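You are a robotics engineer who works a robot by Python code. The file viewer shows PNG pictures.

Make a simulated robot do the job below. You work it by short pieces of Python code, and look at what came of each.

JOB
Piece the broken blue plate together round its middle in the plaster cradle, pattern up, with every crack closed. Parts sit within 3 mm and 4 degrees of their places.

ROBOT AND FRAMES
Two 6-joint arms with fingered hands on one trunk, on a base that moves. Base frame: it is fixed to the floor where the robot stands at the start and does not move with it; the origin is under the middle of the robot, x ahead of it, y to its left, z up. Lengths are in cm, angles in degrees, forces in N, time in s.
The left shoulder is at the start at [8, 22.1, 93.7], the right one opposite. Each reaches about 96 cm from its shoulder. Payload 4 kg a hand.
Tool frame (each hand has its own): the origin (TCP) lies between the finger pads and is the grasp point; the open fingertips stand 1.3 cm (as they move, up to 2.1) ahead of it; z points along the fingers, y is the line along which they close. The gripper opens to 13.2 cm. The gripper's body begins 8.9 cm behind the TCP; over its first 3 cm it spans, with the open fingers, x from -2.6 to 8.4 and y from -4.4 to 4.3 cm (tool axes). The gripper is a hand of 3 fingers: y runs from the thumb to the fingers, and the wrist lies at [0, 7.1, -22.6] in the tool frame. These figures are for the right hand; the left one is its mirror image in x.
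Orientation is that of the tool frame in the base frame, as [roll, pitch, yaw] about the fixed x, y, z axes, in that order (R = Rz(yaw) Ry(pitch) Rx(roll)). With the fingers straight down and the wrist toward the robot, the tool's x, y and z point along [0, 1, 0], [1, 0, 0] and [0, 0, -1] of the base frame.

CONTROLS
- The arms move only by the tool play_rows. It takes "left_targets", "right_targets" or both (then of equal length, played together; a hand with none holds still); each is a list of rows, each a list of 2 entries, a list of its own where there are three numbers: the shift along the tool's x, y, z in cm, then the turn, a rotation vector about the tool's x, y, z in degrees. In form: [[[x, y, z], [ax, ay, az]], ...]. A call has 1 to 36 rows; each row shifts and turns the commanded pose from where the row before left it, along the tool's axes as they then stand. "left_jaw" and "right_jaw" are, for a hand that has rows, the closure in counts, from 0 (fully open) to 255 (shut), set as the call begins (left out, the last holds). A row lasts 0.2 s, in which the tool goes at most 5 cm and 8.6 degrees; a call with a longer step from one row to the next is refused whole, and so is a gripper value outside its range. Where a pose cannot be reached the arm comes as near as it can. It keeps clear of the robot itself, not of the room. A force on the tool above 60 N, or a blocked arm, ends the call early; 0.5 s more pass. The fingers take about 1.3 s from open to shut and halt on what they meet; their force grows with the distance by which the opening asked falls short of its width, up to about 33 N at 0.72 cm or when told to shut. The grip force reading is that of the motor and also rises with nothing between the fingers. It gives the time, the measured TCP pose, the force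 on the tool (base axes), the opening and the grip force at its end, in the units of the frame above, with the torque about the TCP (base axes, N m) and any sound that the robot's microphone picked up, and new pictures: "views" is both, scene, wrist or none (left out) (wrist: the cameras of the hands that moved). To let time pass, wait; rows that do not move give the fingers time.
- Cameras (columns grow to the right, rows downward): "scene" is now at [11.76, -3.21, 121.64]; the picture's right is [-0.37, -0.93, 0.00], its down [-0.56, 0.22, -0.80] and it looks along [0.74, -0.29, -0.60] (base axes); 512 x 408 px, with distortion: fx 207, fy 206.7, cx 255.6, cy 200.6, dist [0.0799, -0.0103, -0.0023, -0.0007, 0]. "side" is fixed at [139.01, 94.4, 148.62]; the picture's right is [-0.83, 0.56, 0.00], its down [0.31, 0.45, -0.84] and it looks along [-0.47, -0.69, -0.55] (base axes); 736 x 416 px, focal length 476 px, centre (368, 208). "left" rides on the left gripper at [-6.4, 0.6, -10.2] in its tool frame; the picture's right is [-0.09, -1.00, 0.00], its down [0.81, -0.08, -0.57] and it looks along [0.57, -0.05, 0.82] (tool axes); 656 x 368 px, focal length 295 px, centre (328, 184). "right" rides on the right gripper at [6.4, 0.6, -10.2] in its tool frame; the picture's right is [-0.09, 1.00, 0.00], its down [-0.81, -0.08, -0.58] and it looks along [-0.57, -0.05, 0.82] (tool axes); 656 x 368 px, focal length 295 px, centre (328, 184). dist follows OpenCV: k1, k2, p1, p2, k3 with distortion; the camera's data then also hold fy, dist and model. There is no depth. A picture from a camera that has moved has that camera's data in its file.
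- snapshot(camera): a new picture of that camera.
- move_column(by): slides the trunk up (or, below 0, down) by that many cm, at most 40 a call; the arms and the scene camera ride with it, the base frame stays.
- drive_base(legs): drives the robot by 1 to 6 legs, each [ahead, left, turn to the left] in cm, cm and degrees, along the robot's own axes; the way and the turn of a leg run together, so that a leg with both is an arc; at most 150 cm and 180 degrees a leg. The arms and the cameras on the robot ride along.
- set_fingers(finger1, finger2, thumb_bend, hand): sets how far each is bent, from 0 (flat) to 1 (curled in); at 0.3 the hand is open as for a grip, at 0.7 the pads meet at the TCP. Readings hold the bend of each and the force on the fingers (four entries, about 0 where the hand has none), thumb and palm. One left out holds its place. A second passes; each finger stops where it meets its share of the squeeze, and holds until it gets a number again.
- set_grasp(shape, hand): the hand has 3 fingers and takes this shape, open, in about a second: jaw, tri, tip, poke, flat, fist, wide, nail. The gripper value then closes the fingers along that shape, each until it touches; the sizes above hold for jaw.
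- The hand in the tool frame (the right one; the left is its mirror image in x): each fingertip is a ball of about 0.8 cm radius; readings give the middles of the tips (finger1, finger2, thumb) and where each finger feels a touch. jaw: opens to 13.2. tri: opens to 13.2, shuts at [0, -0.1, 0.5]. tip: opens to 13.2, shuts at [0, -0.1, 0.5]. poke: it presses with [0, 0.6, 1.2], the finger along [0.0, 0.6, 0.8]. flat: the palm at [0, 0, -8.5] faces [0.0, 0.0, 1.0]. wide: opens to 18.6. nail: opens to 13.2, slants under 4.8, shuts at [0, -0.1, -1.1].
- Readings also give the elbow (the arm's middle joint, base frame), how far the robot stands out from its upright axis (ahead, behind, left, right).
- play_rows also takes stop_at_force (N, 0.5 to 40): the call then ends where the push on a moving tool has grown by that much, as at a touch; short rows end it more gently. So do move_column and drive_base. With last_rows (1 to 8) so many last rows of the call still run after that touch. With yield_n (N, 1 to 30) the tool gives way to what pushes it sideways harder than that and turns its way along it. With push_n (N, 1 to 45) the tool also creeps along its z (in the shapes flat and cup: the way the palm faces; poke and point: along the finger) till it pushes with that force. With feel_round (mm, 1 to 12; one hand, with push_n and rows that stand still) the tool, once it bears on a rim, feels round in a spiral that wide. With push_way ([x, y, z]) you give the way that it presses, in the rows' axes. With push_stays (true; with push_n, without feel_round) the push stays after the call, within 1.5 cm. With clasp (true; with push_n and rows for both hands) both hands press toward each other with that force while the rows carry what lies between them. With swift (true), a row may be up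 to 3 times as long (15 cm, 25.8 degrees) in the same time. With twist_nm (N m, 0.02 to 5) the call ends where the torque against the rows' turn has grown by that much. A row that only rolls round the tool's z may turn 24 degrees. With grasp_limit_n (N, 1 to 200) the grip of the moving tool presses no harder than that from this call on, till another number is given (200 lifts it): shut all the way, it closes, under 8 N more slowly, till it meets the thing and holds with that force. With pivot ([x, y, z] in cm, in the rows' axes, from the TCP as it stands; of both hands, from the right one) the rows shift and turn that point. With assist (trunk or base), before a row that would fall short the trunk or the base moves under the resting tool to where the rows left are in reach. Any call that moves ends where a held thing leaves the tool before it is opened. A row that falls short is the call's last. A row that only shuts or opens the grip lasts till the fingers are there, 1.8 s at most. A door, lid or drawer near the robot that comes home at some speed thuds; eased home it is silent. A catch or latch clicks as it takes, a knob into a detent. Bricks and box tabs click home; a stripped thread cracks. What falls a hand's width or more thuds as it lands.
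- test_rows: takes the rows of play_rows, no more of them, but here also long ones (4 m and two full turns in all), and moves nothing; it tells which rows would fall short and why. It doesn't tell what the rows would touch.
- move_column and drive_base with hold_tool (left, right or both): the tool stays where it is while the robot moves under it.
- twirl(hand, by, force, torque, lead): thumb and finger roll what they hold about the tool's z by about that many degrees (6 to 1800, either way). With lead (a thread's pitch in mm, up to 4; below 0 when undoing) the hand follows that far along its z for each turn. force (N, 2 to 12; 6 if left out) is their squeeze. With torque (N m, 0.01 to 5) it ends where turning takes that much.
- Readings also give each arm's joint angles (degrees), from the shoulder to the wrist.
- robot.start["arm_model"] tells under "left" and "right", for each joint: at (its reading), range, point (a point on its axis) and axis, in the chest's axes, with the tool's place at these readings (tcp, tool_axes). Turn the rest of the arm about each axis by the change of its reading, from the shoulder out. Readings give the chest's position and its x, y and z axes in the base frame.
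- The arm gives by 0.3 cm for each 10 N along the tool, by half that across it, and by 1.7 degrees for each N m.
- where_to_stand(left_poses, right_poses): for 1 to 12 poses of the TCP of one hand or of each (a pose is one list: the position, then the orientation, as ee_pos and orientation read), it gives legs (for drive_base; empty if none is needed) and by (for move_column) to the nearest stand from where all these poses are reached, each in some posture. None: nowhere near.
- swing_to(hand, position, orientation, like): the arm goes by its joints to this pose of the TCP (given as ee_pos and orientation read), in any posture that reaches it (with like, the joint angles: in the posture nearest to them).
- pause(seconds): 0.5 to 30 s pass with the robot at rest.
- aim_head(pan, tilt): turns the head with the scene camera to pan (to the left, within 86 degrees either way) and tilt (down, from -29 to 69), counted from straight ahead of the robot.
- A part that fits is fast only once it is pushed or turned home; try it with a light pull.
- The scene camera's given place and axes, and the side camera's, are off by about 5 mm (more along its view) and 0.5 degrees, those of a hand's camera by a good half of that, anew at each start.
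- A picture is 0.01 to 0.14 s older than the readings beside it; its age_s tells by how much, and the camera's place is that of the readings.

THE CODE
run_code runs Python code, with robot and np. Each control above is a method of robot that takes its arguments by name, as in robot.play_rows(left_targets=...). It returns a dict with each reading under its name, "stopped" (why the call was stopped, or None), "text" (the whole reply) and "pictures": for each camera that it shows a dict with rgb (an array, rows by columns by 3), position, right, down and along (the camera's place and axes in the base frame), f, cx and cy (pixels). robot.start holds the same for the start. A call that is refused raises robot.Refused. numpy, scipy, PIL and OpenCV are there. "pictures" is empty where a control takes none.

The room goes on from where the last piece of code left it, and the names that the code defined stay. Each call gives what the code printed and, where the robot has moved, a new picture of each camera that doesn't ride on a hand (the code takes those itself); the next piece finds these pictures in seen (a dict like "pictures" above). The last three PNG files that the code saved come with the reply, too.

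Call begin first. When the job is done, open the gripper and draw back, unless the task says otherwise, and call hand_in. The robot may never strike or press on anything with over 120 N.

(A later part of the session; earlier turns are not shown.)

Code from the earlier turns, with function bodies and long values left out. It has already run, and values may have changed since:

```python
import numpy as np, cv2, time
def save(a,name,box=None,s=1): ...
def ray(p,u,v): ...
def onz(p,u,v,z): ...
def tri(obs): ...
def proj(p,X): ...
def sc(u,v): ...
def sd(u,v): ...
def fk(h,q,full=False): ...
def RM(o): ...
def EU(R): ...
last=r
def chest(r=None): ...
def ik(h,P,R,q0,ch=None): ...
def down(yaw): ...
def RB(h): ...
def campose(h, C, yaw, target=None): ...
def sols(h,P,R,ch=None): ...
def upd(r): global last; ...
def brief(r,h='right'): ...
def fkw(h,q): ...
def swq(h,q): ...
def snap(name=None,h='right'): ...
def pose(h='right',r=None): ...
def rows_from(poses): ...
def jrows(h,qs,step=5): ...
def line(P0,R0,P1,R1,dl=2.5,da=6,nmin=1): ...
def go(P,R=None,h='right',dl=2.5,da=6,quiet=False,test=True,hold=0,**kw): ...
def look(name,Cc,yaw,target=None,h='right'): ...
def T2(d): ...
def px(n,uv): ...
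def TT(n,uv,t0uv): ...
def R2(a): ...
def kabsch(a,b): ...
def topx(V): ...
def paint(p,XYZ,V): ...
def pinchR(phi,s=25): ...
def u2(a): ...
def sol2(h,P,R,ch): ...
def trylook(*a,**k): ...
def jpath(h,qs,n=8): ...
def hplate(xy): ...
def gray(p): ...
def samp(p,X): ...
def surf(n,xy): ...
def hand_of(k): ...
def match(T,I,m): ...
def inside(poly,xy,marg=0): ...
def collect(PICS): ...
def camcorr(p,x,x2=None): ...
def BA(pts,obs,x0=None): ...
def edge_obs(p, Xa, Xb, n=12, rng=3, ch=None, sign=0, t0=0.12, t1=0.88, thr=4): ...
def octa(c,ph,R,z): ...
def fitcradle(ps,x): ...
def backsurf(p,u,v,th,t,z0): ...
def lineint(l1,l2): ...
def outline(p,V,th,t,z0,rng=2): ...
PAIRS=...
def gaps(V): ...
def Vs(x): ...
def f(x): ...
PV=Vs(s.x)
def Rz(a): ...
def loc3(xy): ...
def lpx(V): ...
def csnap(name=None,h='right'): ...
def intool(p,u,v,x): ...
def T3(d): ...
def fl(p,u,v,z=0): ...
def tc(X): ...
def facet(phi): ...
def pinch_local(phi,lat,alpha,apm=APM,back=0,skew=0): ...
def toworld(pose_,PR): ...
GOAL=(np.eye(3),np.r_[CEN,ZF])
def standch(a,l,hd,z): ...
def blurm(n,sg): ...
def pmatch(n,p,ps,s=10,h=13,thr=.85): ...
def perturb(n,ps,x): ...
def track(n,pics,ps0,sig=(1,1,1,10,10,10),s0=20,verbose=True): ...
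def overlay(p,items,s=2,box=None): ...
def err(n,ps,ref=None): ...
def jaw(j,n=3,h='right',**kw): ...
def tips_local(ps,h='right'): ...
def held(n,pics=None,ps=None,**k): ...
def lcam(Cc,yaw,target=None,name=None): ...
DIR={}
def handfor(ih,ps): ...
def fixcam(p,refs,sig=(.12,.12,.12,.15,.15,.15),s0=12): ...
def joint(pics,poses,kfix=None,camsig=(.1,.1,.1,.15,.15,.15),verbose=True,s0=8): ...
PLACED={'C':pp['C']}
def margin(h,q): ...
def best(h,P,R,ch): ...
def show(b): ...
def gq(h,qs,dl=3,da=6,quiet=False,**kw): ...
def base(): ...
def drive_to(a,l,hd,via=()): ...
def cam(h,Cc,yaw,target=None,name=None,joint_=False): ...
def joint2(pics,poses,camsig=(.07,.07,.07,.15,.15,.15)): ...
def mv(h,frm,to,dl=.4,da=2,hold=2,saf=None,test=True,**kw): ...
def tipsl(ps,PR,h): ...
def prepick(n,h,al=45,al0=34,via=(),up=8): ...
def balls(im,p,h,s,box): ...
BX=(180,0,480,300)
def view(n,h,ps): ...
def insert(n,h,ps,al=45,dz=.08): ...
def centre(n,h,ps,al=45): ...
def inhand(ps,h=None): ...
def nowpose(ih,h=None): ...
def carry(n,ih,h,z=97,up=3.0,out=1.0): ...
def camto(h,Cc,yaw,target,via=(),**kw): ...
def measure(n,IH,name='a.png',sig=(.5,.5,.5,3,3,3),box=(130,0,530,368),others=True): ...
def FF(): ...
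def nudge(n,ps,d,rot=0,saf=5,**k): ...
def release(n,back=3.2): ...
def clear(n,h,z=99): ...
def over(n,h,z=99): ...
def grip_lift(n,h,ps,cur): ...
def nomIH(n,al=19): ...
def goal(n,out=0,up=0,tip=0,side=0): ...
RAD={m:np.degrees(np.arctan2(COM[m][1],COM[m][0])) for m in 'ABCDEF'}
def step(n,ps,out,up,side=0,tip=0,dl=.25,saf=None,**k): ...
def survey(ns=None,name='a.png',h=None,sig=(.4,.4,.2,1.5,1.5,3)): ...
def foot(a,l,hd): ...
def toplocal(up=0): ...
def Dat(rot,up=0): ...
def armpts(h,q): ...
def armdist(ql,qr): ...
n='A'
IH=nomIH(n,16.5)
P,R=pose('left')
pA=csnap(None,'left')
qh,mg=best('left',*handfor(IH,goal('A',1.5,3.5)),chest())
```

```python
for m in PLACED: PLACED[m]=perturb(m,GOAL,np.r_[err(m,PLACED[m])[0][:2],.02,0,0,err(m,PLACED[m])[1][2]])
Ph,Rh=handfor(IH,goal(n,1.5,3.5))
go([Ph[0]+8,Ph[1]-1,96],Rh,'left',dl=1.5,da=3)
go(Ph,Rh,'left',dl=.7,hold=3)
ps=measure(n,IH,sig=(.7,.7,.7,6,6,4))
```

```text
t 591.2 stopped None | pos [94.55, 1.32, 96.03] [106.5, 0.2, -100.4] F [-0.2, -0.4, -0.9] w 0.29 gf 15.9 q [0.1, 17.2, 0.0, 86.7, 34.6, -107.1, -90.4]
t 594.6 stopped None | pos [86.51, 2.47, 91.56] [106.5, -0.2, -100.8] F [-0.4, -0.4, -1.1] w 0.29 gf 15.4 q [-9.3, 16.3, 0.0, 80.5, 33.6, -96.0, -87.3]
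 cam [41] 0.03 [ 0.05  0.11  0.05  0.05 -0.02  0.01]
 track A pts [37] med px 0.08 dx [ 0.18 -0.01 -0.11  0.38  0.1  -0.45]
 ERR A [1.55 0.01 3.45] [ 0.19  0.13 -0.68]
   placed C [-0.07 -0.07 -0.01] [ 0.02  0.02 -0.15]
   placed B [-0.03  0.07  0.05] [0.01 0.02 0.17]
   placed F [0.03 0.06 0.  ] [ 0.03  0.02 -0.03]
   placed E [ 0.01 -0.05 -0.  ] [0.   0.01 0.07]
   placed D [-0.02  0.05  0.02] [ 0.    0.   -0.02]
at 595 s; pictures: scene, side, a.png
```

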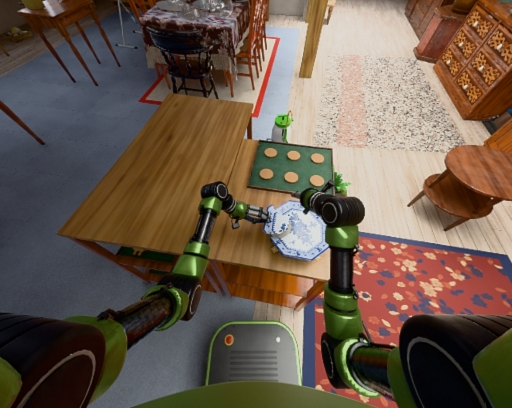

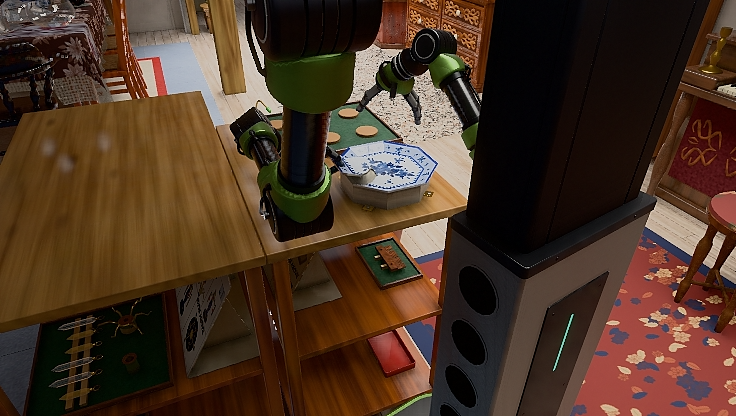

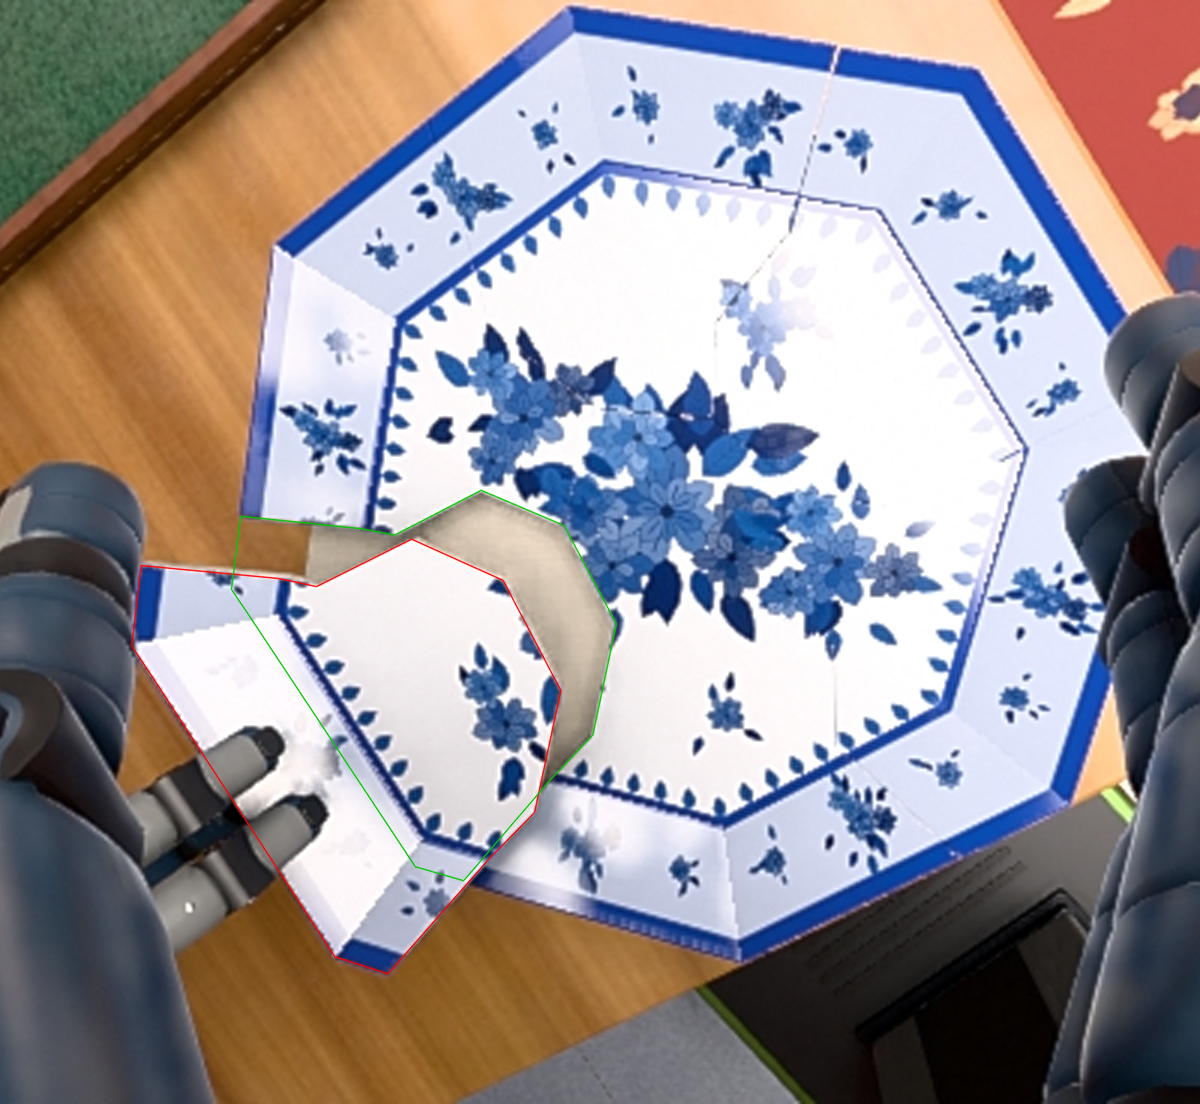

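```python
ps=step(n,ps,1.1,1.0,0,tip=3,dl=.4,others=False,name=None)
ps=step(n,ps,1.1,.7,0,tip=3,others=False,name=None,saf=3)
ps=step(n,ps,1.0,.3,0,tip=3,others=False,name=None,saf=3)
ps=step(n,ps,.55,.2,0,tip=2,saf=3,others=False,name=None)
ps=step(n,ps,.25,.13,0,tip=1,saf=4,dl=.15)
```

```text
step 1.1 1.0 0 F [ 0.07 -0.14 -1.51] fing [6.9, 7.1, 0.0, 0.1, 15.2, 0.1] None
 cam [41] 0.03 [ 0.04  0.11  0.05  0.05 -0.01  0.  ]
 track A pts [39] med px 0.07 dx [-0.08  0.01  0.03 -0.08 -0.07  0.52]
 ERR A [ 1.16 -0.14  1.24] [-0.2  -2.93  0.74]
step 1.1 0.7 0 F [ 0.04 -0.27 -1.52] fing [6.9, 7.1, 0.0, 0.0, 15.1, 0.1] None
 cam [41] 0.03 [ 0.04  0.11  0.05  0.05 -0.02  0.01]
 track A pts [38] med px 0.08 dx [-0.06  0.04 -0.08  0.05 -0.27 -0.16]
 ERR A [ 1.14 -0.19  0.99] [-0.37 -3.16 -0.11]
step 1.0 0.3 0 F [ 0.08 -0.14 -1.15] fing [6.9, 7.2, 0.1, 0.0, 15.1, 0.0] None
 cam [41] 0.03 [ 0.04  0.11  0.06  0.05 -0.02  0.02]
 track A pts [36] med px 0.07 dx [ 0.05 -0.02  0.08  0.    0.12  0.02]
 ERR A [ 1.05 -0.09  0.55] [-0.36 -3.04 -0.09]
step 0.55 0.2 0 F [ 0.06 -0.1  -1.14] fing [6.9, 7.2, 0.0, 0.0, 15.1, 0.1] None
 cam [41] 0.03 [ 0.04  0.11  0.06  0.05 -0.02  0.02]
 track A pts [37] med px 0.08 dx [ 0.06 -0.05 -0.09  0.14 -0.02  0.17]
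 ERR A [ 0.62 -0.07  0.4 ] [-0.27 -2.24 -0.13]
step 0.25 0.13 0 F [-0.01  0.25 -1.27] fing [6.9, 7.1, 0.0, 0.1, 15.2, 0.1] None
 cam [41] 0.03 [ 0.04  0.11  0.05  0.05 -0.02  0.01]
 track A pts [36] med px 0.05 dx [-0.03  0.   -0.05 -0.16  0.06  0.02]
 ERR A [0.34 0.04 0.22] [-0.31 -0.98 -0.12]
   placed C [-0.07 -0.07  0.  ] [ 0.02  0.02 -0.15]
   placed B [-0.03  0.07  0.05] [0.01 0.02 0.16]
   placed F [0.03 0.06 0.01] [ 0.03  0.02 -0.03]
   placed E [ 0.01 -0.05 -0.  ] [0.   0.01 0.09]
   placed D [-0.02  0.05  0.02] [ 0.    0.   -0.03]
at 603 s; pictures: scene, side, a.png
```

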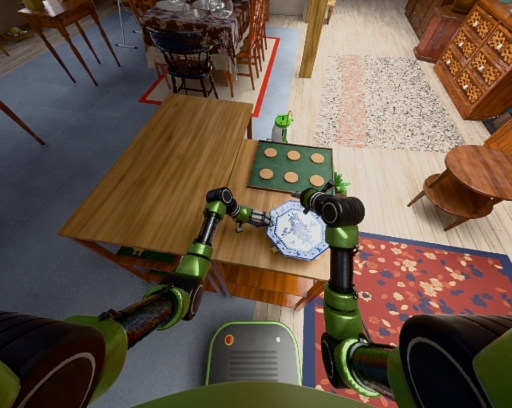

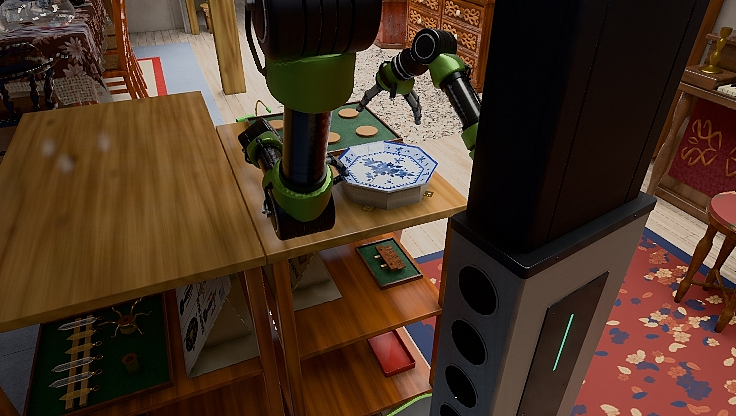

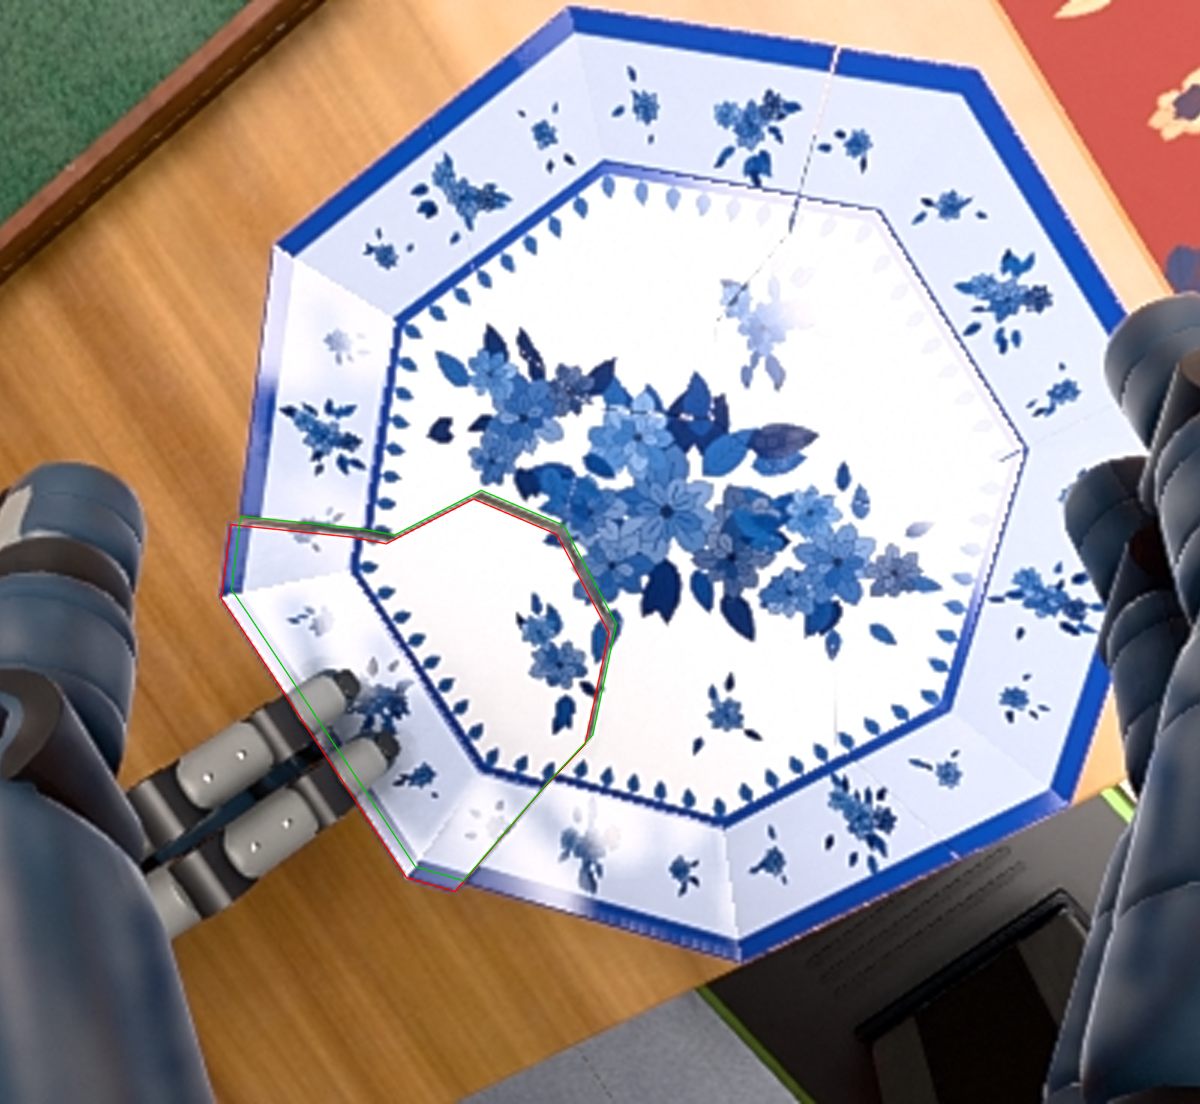

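```python
ps=step(n,ps,.05,.08,0,tip=.3,saf=4,dl=.15,others=False,name=None)
e=err(n,ps)[0];rad=e[:2]@u2(RAD[n]);print('radial',rad)
ps=nudge(n,ps,np.r_[-(rad-.02)*u2(DIR[n]),-.04],name=None,others=False)
for i in range(3):
    if FF()[2]>-.2: break
    ps=nudge(n,ps,[0,0,-.07],name=None,others=False)
```

```text
step 0.05 0.08 0 F [ 0.09  0.26 -1.3 ] fing [6.9, 7.0, 0.0, 0.1, 15.0, 0.0] None
 cam [41] 0.03 [ 0.04  0.11  0.05  0.05 -0.02  0.01]
 track A pts [37] med px 0.04 dx [0.   0.02 0.15 0.28 0.07 0.05]
 ERR A [ 0.09 -0.02  0.1 ] [ 0.43 -0.09  0.22]
radial 0.09224238022257966
nudge [-0.07  0.01 -0.04] 0 F [ 0.41 -0.22 -1.01] [7.0, 7.1, 0.1, 0.0, 15.0, 0.0] None
 cam [41] 0.03 [ 0.04  0.11  0.05  0.05 -0.02  0.02]
 track A pts [37] med px 0.05 dx [-0.02  0.01 -0.16 -0.11  0.05 -0.05]
 ERR A [ 0.05 -0.01  0.01] [ 0.32 -0.04  0.18]
nudge [ 0.    0.   -0.07] 0 F [ 0.08 -0.16 -0.98] [6.8, 7.1, 0.1, 0.1, 15.1, 0.0] None
 cam [41] 0.03 [ 0.04  0.11  0.05  0.05 -0.02  0.02]
 track A pts [37] med px 0.05 dx [ 0.    0.01 -0.01  0.01  0.03 -0.1 ]
 ERR A [ 0.05 -0.01  0.  ] [ 0.33 -0.01  0.18]
nudge [ 0.    0.   -0.07] 0 F [0.65 0.33 0.8 ] [7.3, 7.7, 0.0, 0.0, 14.3, 0.0] None
 cam [41] 0.03 [ 0.04  0.11  0.05  0.05 -0.03  0.03]
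 track A pts [37] med px 0.06 dx [ 0.01 -0.    0.01 -0.29  0.02 -0.16]
 ERR A [ 0.05 -0.01 -0.03] [0.06 0.11 0.12]
at 608 s; pictures: scene, side
```

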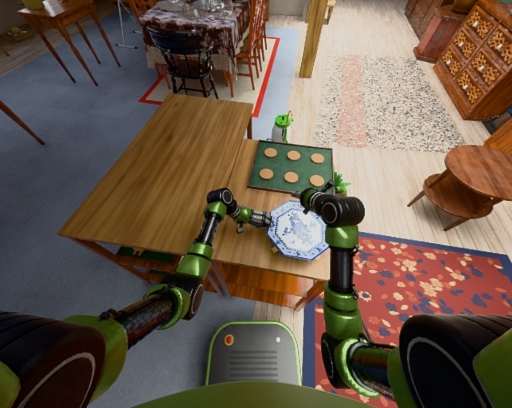

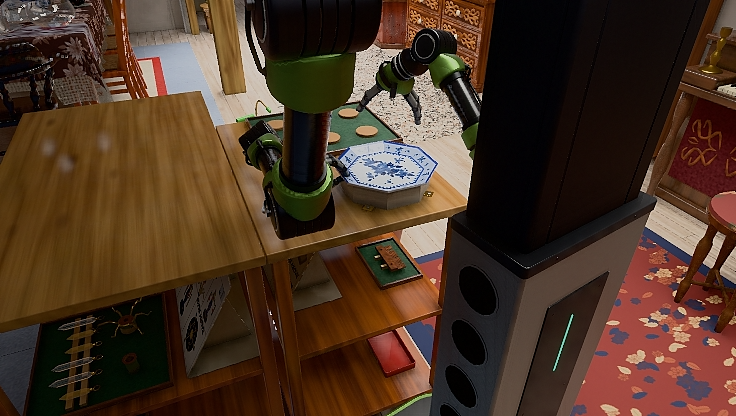

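```python
release(n)
P,R=pose('left');go(P+[8,0,6],R,'left',dl=1,quiet=True)
PLACED['A']=ps
views=[survey(sig=(.4,.4,.06,.5,.5,3),name=None)]
for Cc,yaw in [((64,12,112),-120),((73,16,113),-120),((64,-2,114),-130),((71,5,118),-125)]:
    try:
        P_,R_=campose('right',np.array(Cc,float),yaw,(73,4.5,87));go(P_,R_,'right',hold=3,quiet=True)
        views.append(fixcam(csnap(None,'right'),[('M',GOAL)],sig=(.2,.2,.2,.2,.2,.25),s0=14))
    except RuntimeError as e: print(Cc,str(e)[:120])
cs,pp=joint(views,PLACED)
V={'M':PV['M'],**{m:((loc3(PV[m])@pp[m][0].T+pp[m][1])-GOAL[1])[:,:2] for m in pp}}
g=gaps(V)
for pr,x in zip(PAIRS,g): print(pr,(x*10).round(1))
for m in pp: d=(loc3(PV[m])@pp[m][0].T+pp[m][1])-(loc3(PV[m])+GOAL[1]);print(m,'worst corner mm',(np.linalg.norm(d,axis=1).max()*10).round(1),'z range',(d[:,2].min()*10).round(1),(d[:,2].max()*10).round(1))
save(overlay(views[-1],[],3,(130,0,530,368)),'a.png');save(overlay(views[1],[],3,(130,0,530,368)),'b.png')
```

```text
jaw 238 0.61 0.1 [[-1.25, 0.93, 0.51], [1.17, 1.03, 0.65], [0.0, -1.03, 0.32]] [0.2, 0.0, 0.1, 0.0, 0.3, 0.0] [0.3, -0.3, 0.3] None
jaw 226 1.5 0.1 [[-1.31, 1.55, 0.46], [1.17, 1.64, 0.52], [0.03, -1.57, 0.4]] [0.1, 0.0, 0.0, 0.1, 0.1, 0.0] [-1.0, -0.4, 0.5] None
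 cam [41] 0.03 [ 0.04  0.12  0.05  0.05 -0.03  0.01]
   C radial 0.1 side -0.02 z -0.01 rot [ 0.12  0.21 -0.21]
   B radial 0.07 side -0.01 z 0.07 rot [0.2  0.49 0.23]
   F radial 0.07 side 0.01 z -0.03 rot [0.69 0.19 0.09]
   E radial 0.07 side -0.01 z -0.02 rot [-0.02  0.09 -0.04]
   D radial 0.02 side -0.05 z 0.01 rot [-0.01  0.03 -0.03]
   A radial 0.04 side -0.0 z -0.0 rot [ 0.05 -0.03  0.13]
 cam [41] 0.04 [-0.07  0.04  0.06  0.03  0.05 -0.01]
 cam [43] 0.04 [ 0.05  0.09  0.11 -0.   -0.01  0.  ]
 cam [41] 0.03 [ 0.03 -0.01 -0.    0.01  0.   -0.  ]
 cam [42] 0.04 [-0.09  0.07  0.05  0.03  0.04  0.03]
scale % 0.06 med px 0.061 cams [[0.01, -0.01, 0.03, 0.02, 0.02, -0.01], [0.01, -0.01, -0.02, -0.0, 0.02, 0.02], [-0.01, 0.02, -0.01, -0.03, -0.01, 0.01], [0.03, -0.05, 0.04, 0.08, 0.08, 0.0], [-0.06, 0.05, -0.01, -0.08, -0.11, -0.03]]
  C [-0.07 -0.06  0.02] [-0.13  0.59 -0.27]
  B [-0.03  0.08  0.04] [0.33 0.42 0.14]
  F [ 0.03  0.06 -0.  ] [0.77 0.19 0.13]
  E [ 0.01 -0.06 -0.01] [-0.07  0.16 -0.05]
  D [-0.02  0.05  0.02] [ 0.16  0.43 -0.04]
  A [ 0.04 -0.01  0.  ] [ 0.01 -0.25  0.11]
(('A', 0), ('E', 6)) [-0.1 -0.1]
(('A', 1), ('E', 5)) [-0.2 -0.1]
(('A', 2), ('E', 4)) [0.5 0.6]
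(('A', 7), ('F', 0)) [-0.1 -0.3]
(('A', 6), ('F', 1)) [0.1 0.9]
(('F', 6), ('B', 0)) [-0.3 -0.2]
(('F', 5), ('B', 1)) [ 0.1 -0.1]
(('F', 4), ('B', 2)) [-0.1 -0.3]
(('B', 7), ('D', 1)) [ 0.  -0.2]
(('B', 6), ('D', 2)) [-0.2 -0.8]
(('D', 7), ('C', 0)) [ 0.5 -0.3]
(('D', 6), ('C', 1)) [0.3 0.2]
(('D', 5), ('C', 2)) [ 0.2 -0.2]
(('C', 6), ('E', 0)) [0.3 0.9]
(('C', 5), ('E', 1)) [-0.3  0.1]
(('A', 8), ('M', 5)) [-0.1  0.3]
(('B', 8), ('M', 3)) [0.5 0.7]
(('C', 7), ('M', 1)) [-0.  -0.2]
(('D', 0), ('M', 2)) [-0.8 -1. ]
(('E', 7), ('M', 0)) [0.1 0.2]
(('F', 7), ('M', 4)) [ 0.2 -0.1]
C worst corner mm 1.2 z range -0.3 0.9
B worst corner mm 1.1 z range -0.2 1.0
F worst corner mm 1.0 z range -0.7 0.9
E worst corner mm 0.7 z range -0.3 0.1
D worst corner mm 0.8 z range -0.3 0.6
A worst corner mm 0.6 z range -0.2 0.3
at 621 s; pictures: scene, side, a.png, b.png
```

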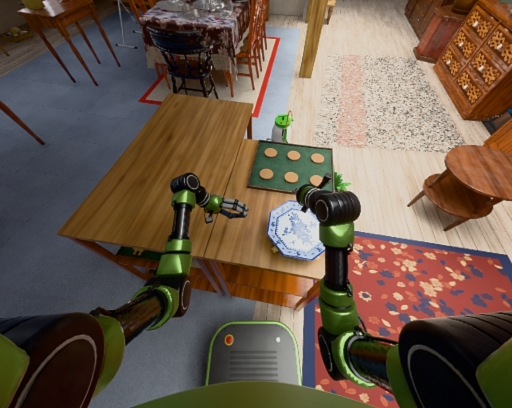

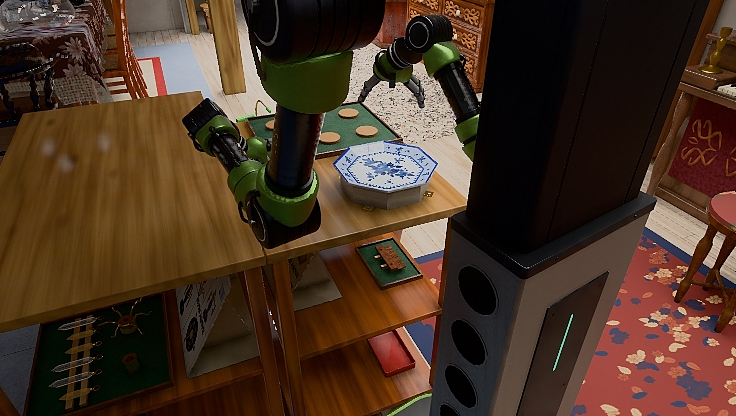

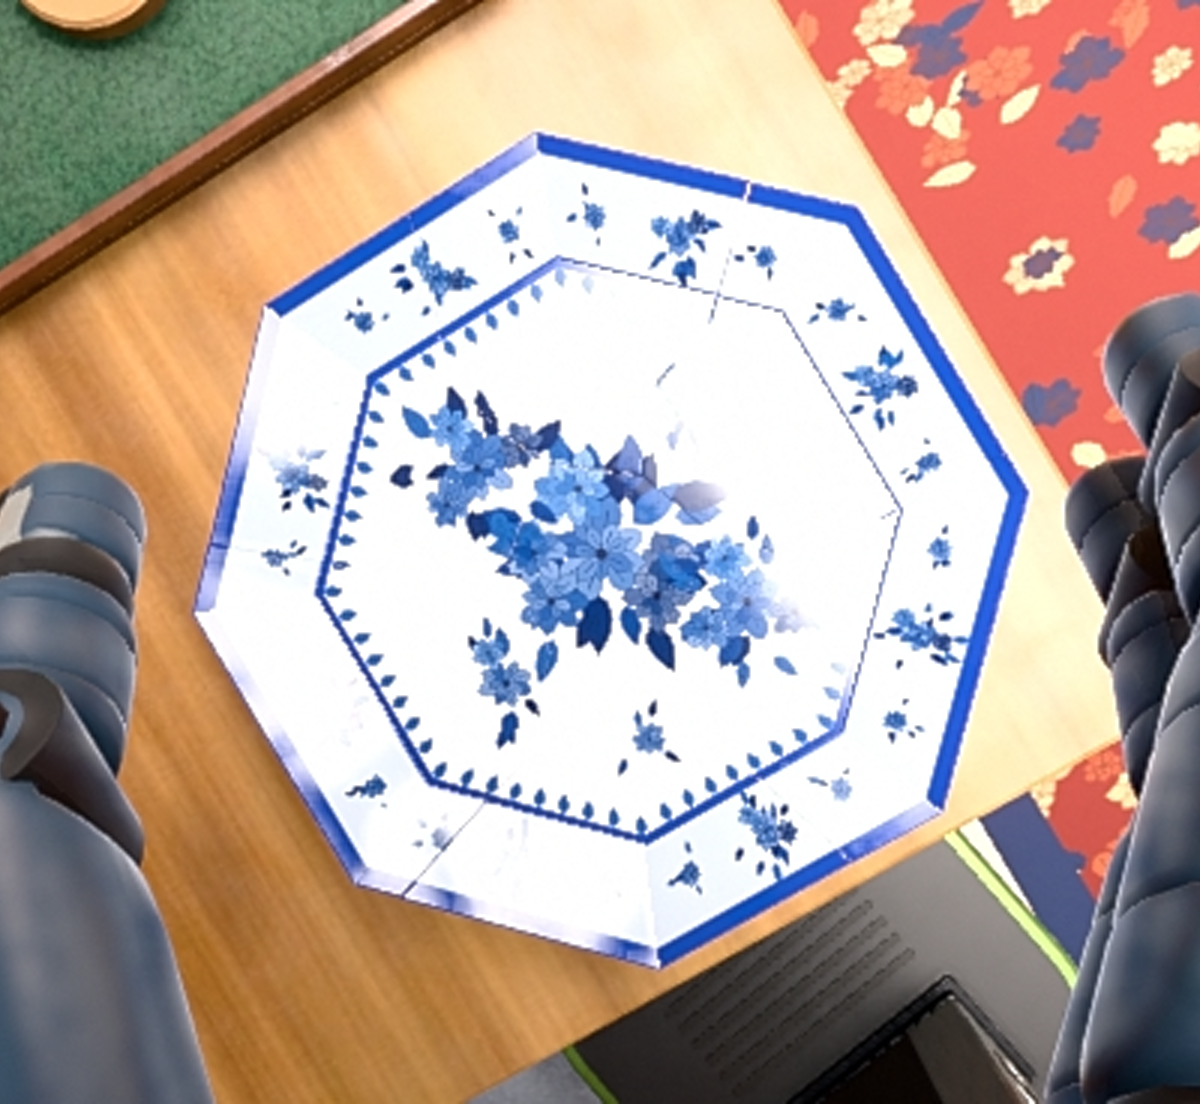

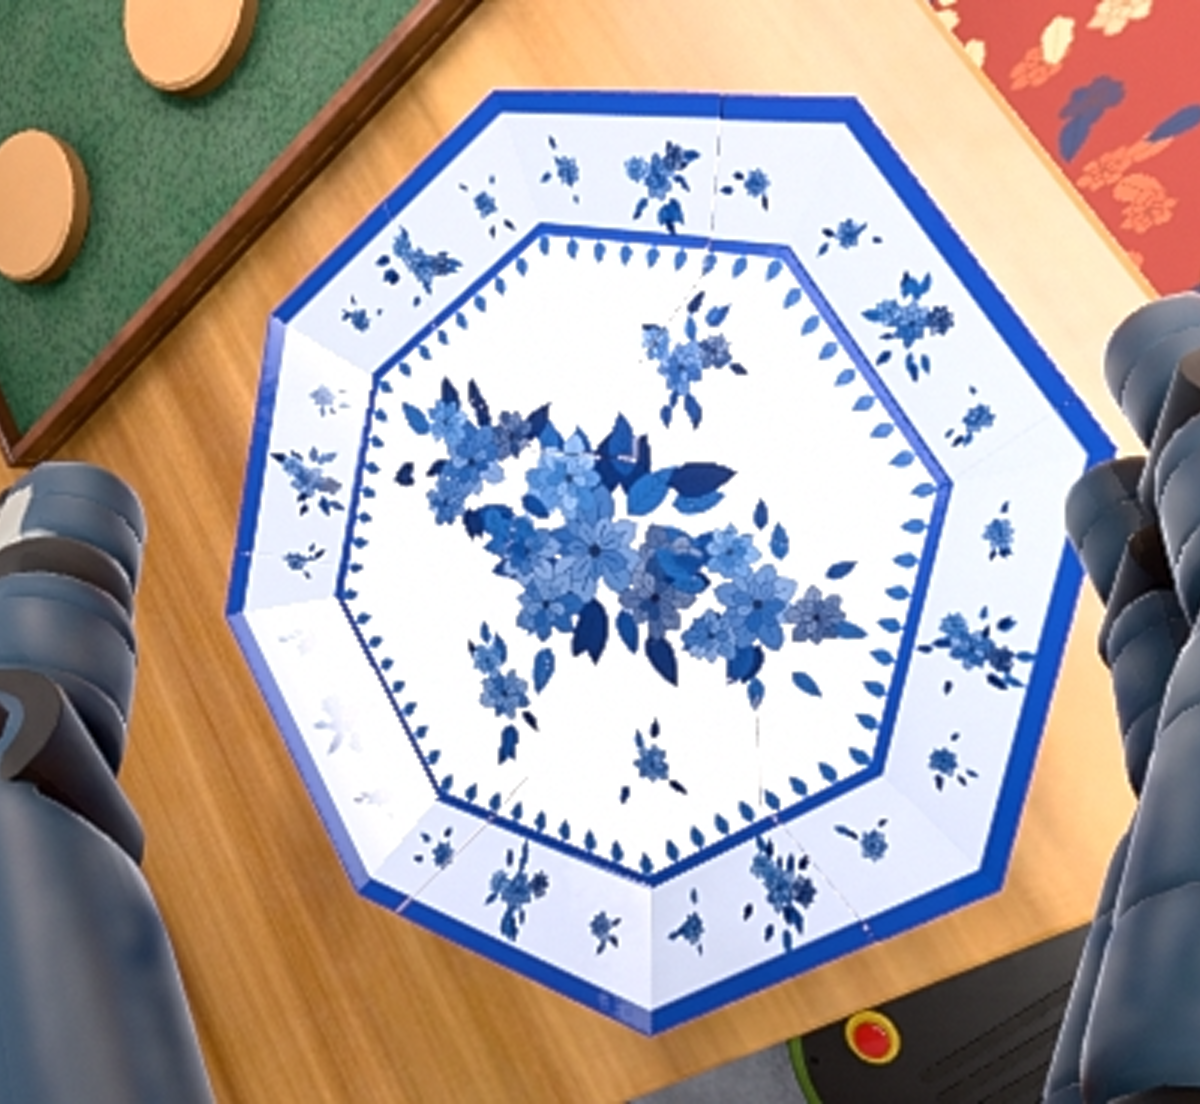

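```python
r=robot.move_column(by=12)
print(r['text'])
try:
    upd(r)
except Exception as e:
    print('upd',e)
```

```text
t: 623.2
left_ee_pos: [95.91, 1.88, 107.25]
left_orientation: [106.5, -0.2, -100.4]
left_contact_force: [-0.7, -0.3, 0.1]
left_moment: [0.0, 0.01, 0.02]
left_grip_width: 1.51
left_grip_force: 0.0
left_shape: jaw
left_bend: [0.66, 0.65, 0.65]
left_finger forces: [0.0, 0.1, 0.0, 0.0, 0.0, 0.1]
left_fingertips: [[-1.31, 1.55, 0.46], [1.17, 1.64, 0.52], [0.03, -1.57, 0.4]]
left_joint angles: [1.8, 16.2, 0.0, 86.8, 34.4, -107.1, -92.7]
left_elbow: [114.42, 32.85, 116.52]
right_ee_pos: [71.26, 4.15, 118.15]
right_orientation: [-179.3, -33.4, -127.7]
right_contact_force: [1.4, -0.3, -0.7]
right_moment: [0.0, -0.02, 0.0]
right_grip_width: 13.14
right_grip_force: 0.2
right_shape: jaw
right_bend: [0.3, 0.3, 0.26]
right_finger forces: [0.0, 0.0, 0.1, 0.0, 0.1, 0.0]
right_fingertips: [[1.24, 7.42, 0.53], [-1.15, 7.36, 0.49], [0.02, -7.49, 0.36]]
right_joint angles: [-6.9, -1.4, 0.0, 139.4, 10.2, -87.9, 125.9]
right_elbow: [70.15, 44.4, 113.78]
trunk travel left (down, up): [-76.8, 7.2]
robot x, y, heading: [91.97, 55.05, -90.6]
stands out: [61.2, 29.0, 29.5, 30.0]
chest position: [92.12, 54.74, 151.62]
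chest axes: [[-0.0074, -1.0, -0.0023], [1.0, -0.0074, -0.0001], [0.0001, -0.0023, 1.0]]
head pan, tilt: [0.1, 55.0]
at 623 s; pictures: scene, side
```

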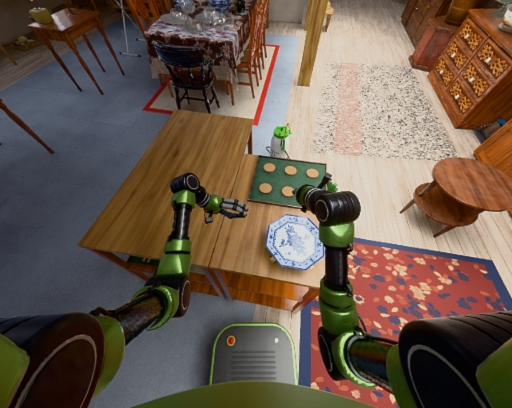

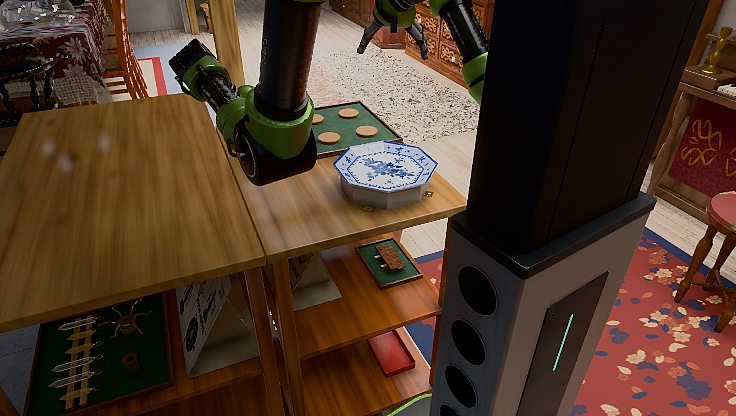

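```python
r=robot.play_rows(left_targets=[[[0,0,0],[0,0,0]]]*6,left_jaw=0)
print(r['left_grip_width'],r['stopped'],r['left_ee_pos'])
r=robot.snapshot(camera='right')
from PIL import Image
im=Image.fromarray(r['pictures']['right']['rgb'])
im=im.resize((im.width*2,im.height*2),Image.LANCZOS)
im.save('final_right.png')
r=robot.drive_base(legs=[[-12,0,0]])
print(r['stopped'],r['robot x, y, heading'] if 'robot x, y, heading' in r else r['text'])
```

```text
13.07 None [95.93, 1.81, 107.26]
None [92.13, 67.12, -90.4]
at 628 s; pictures: scene, side, final_right.png
```

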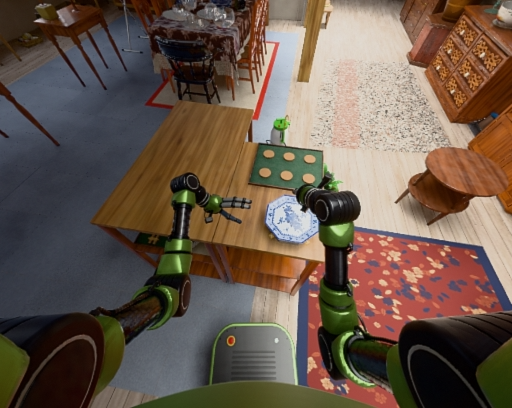

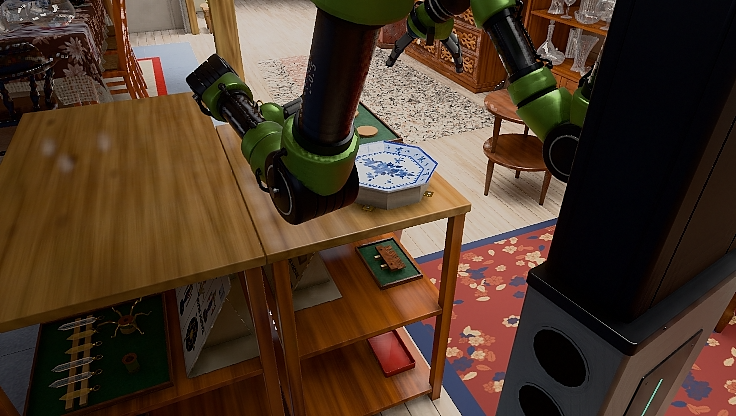

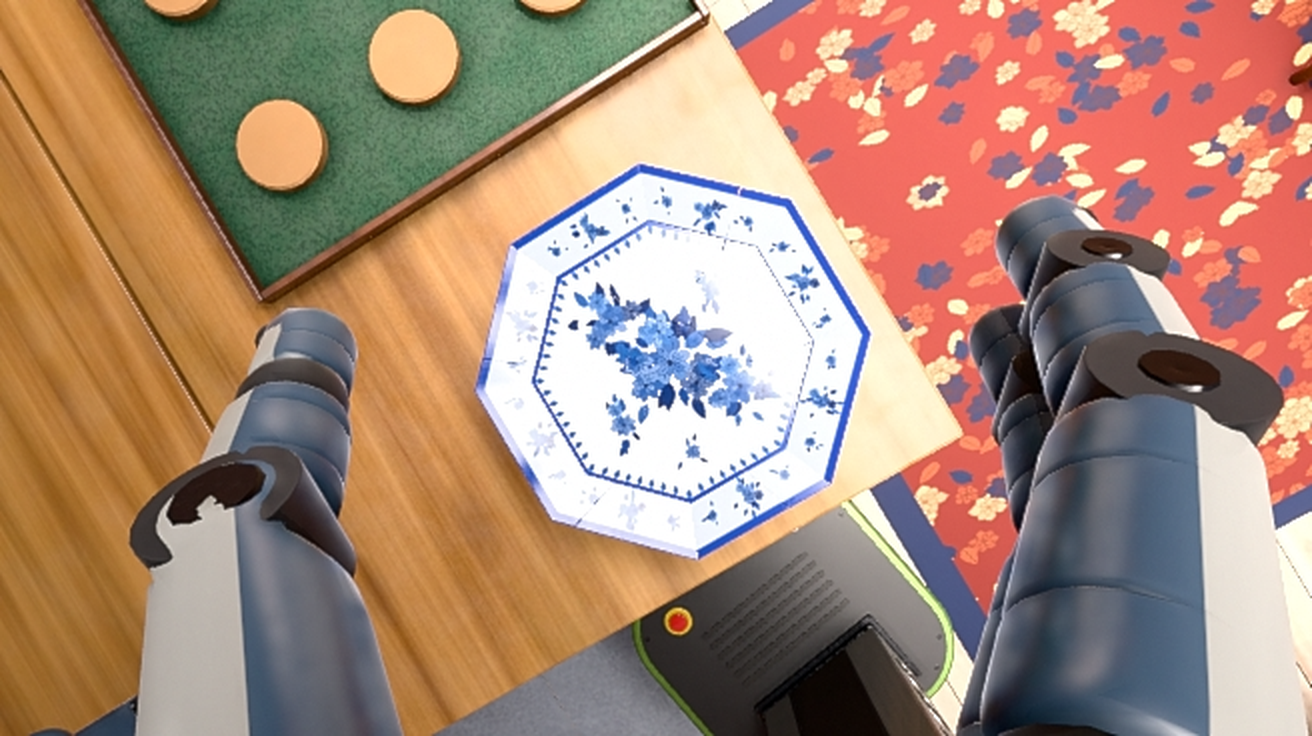

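Request:
hand_in()

```text
Handed in.
```

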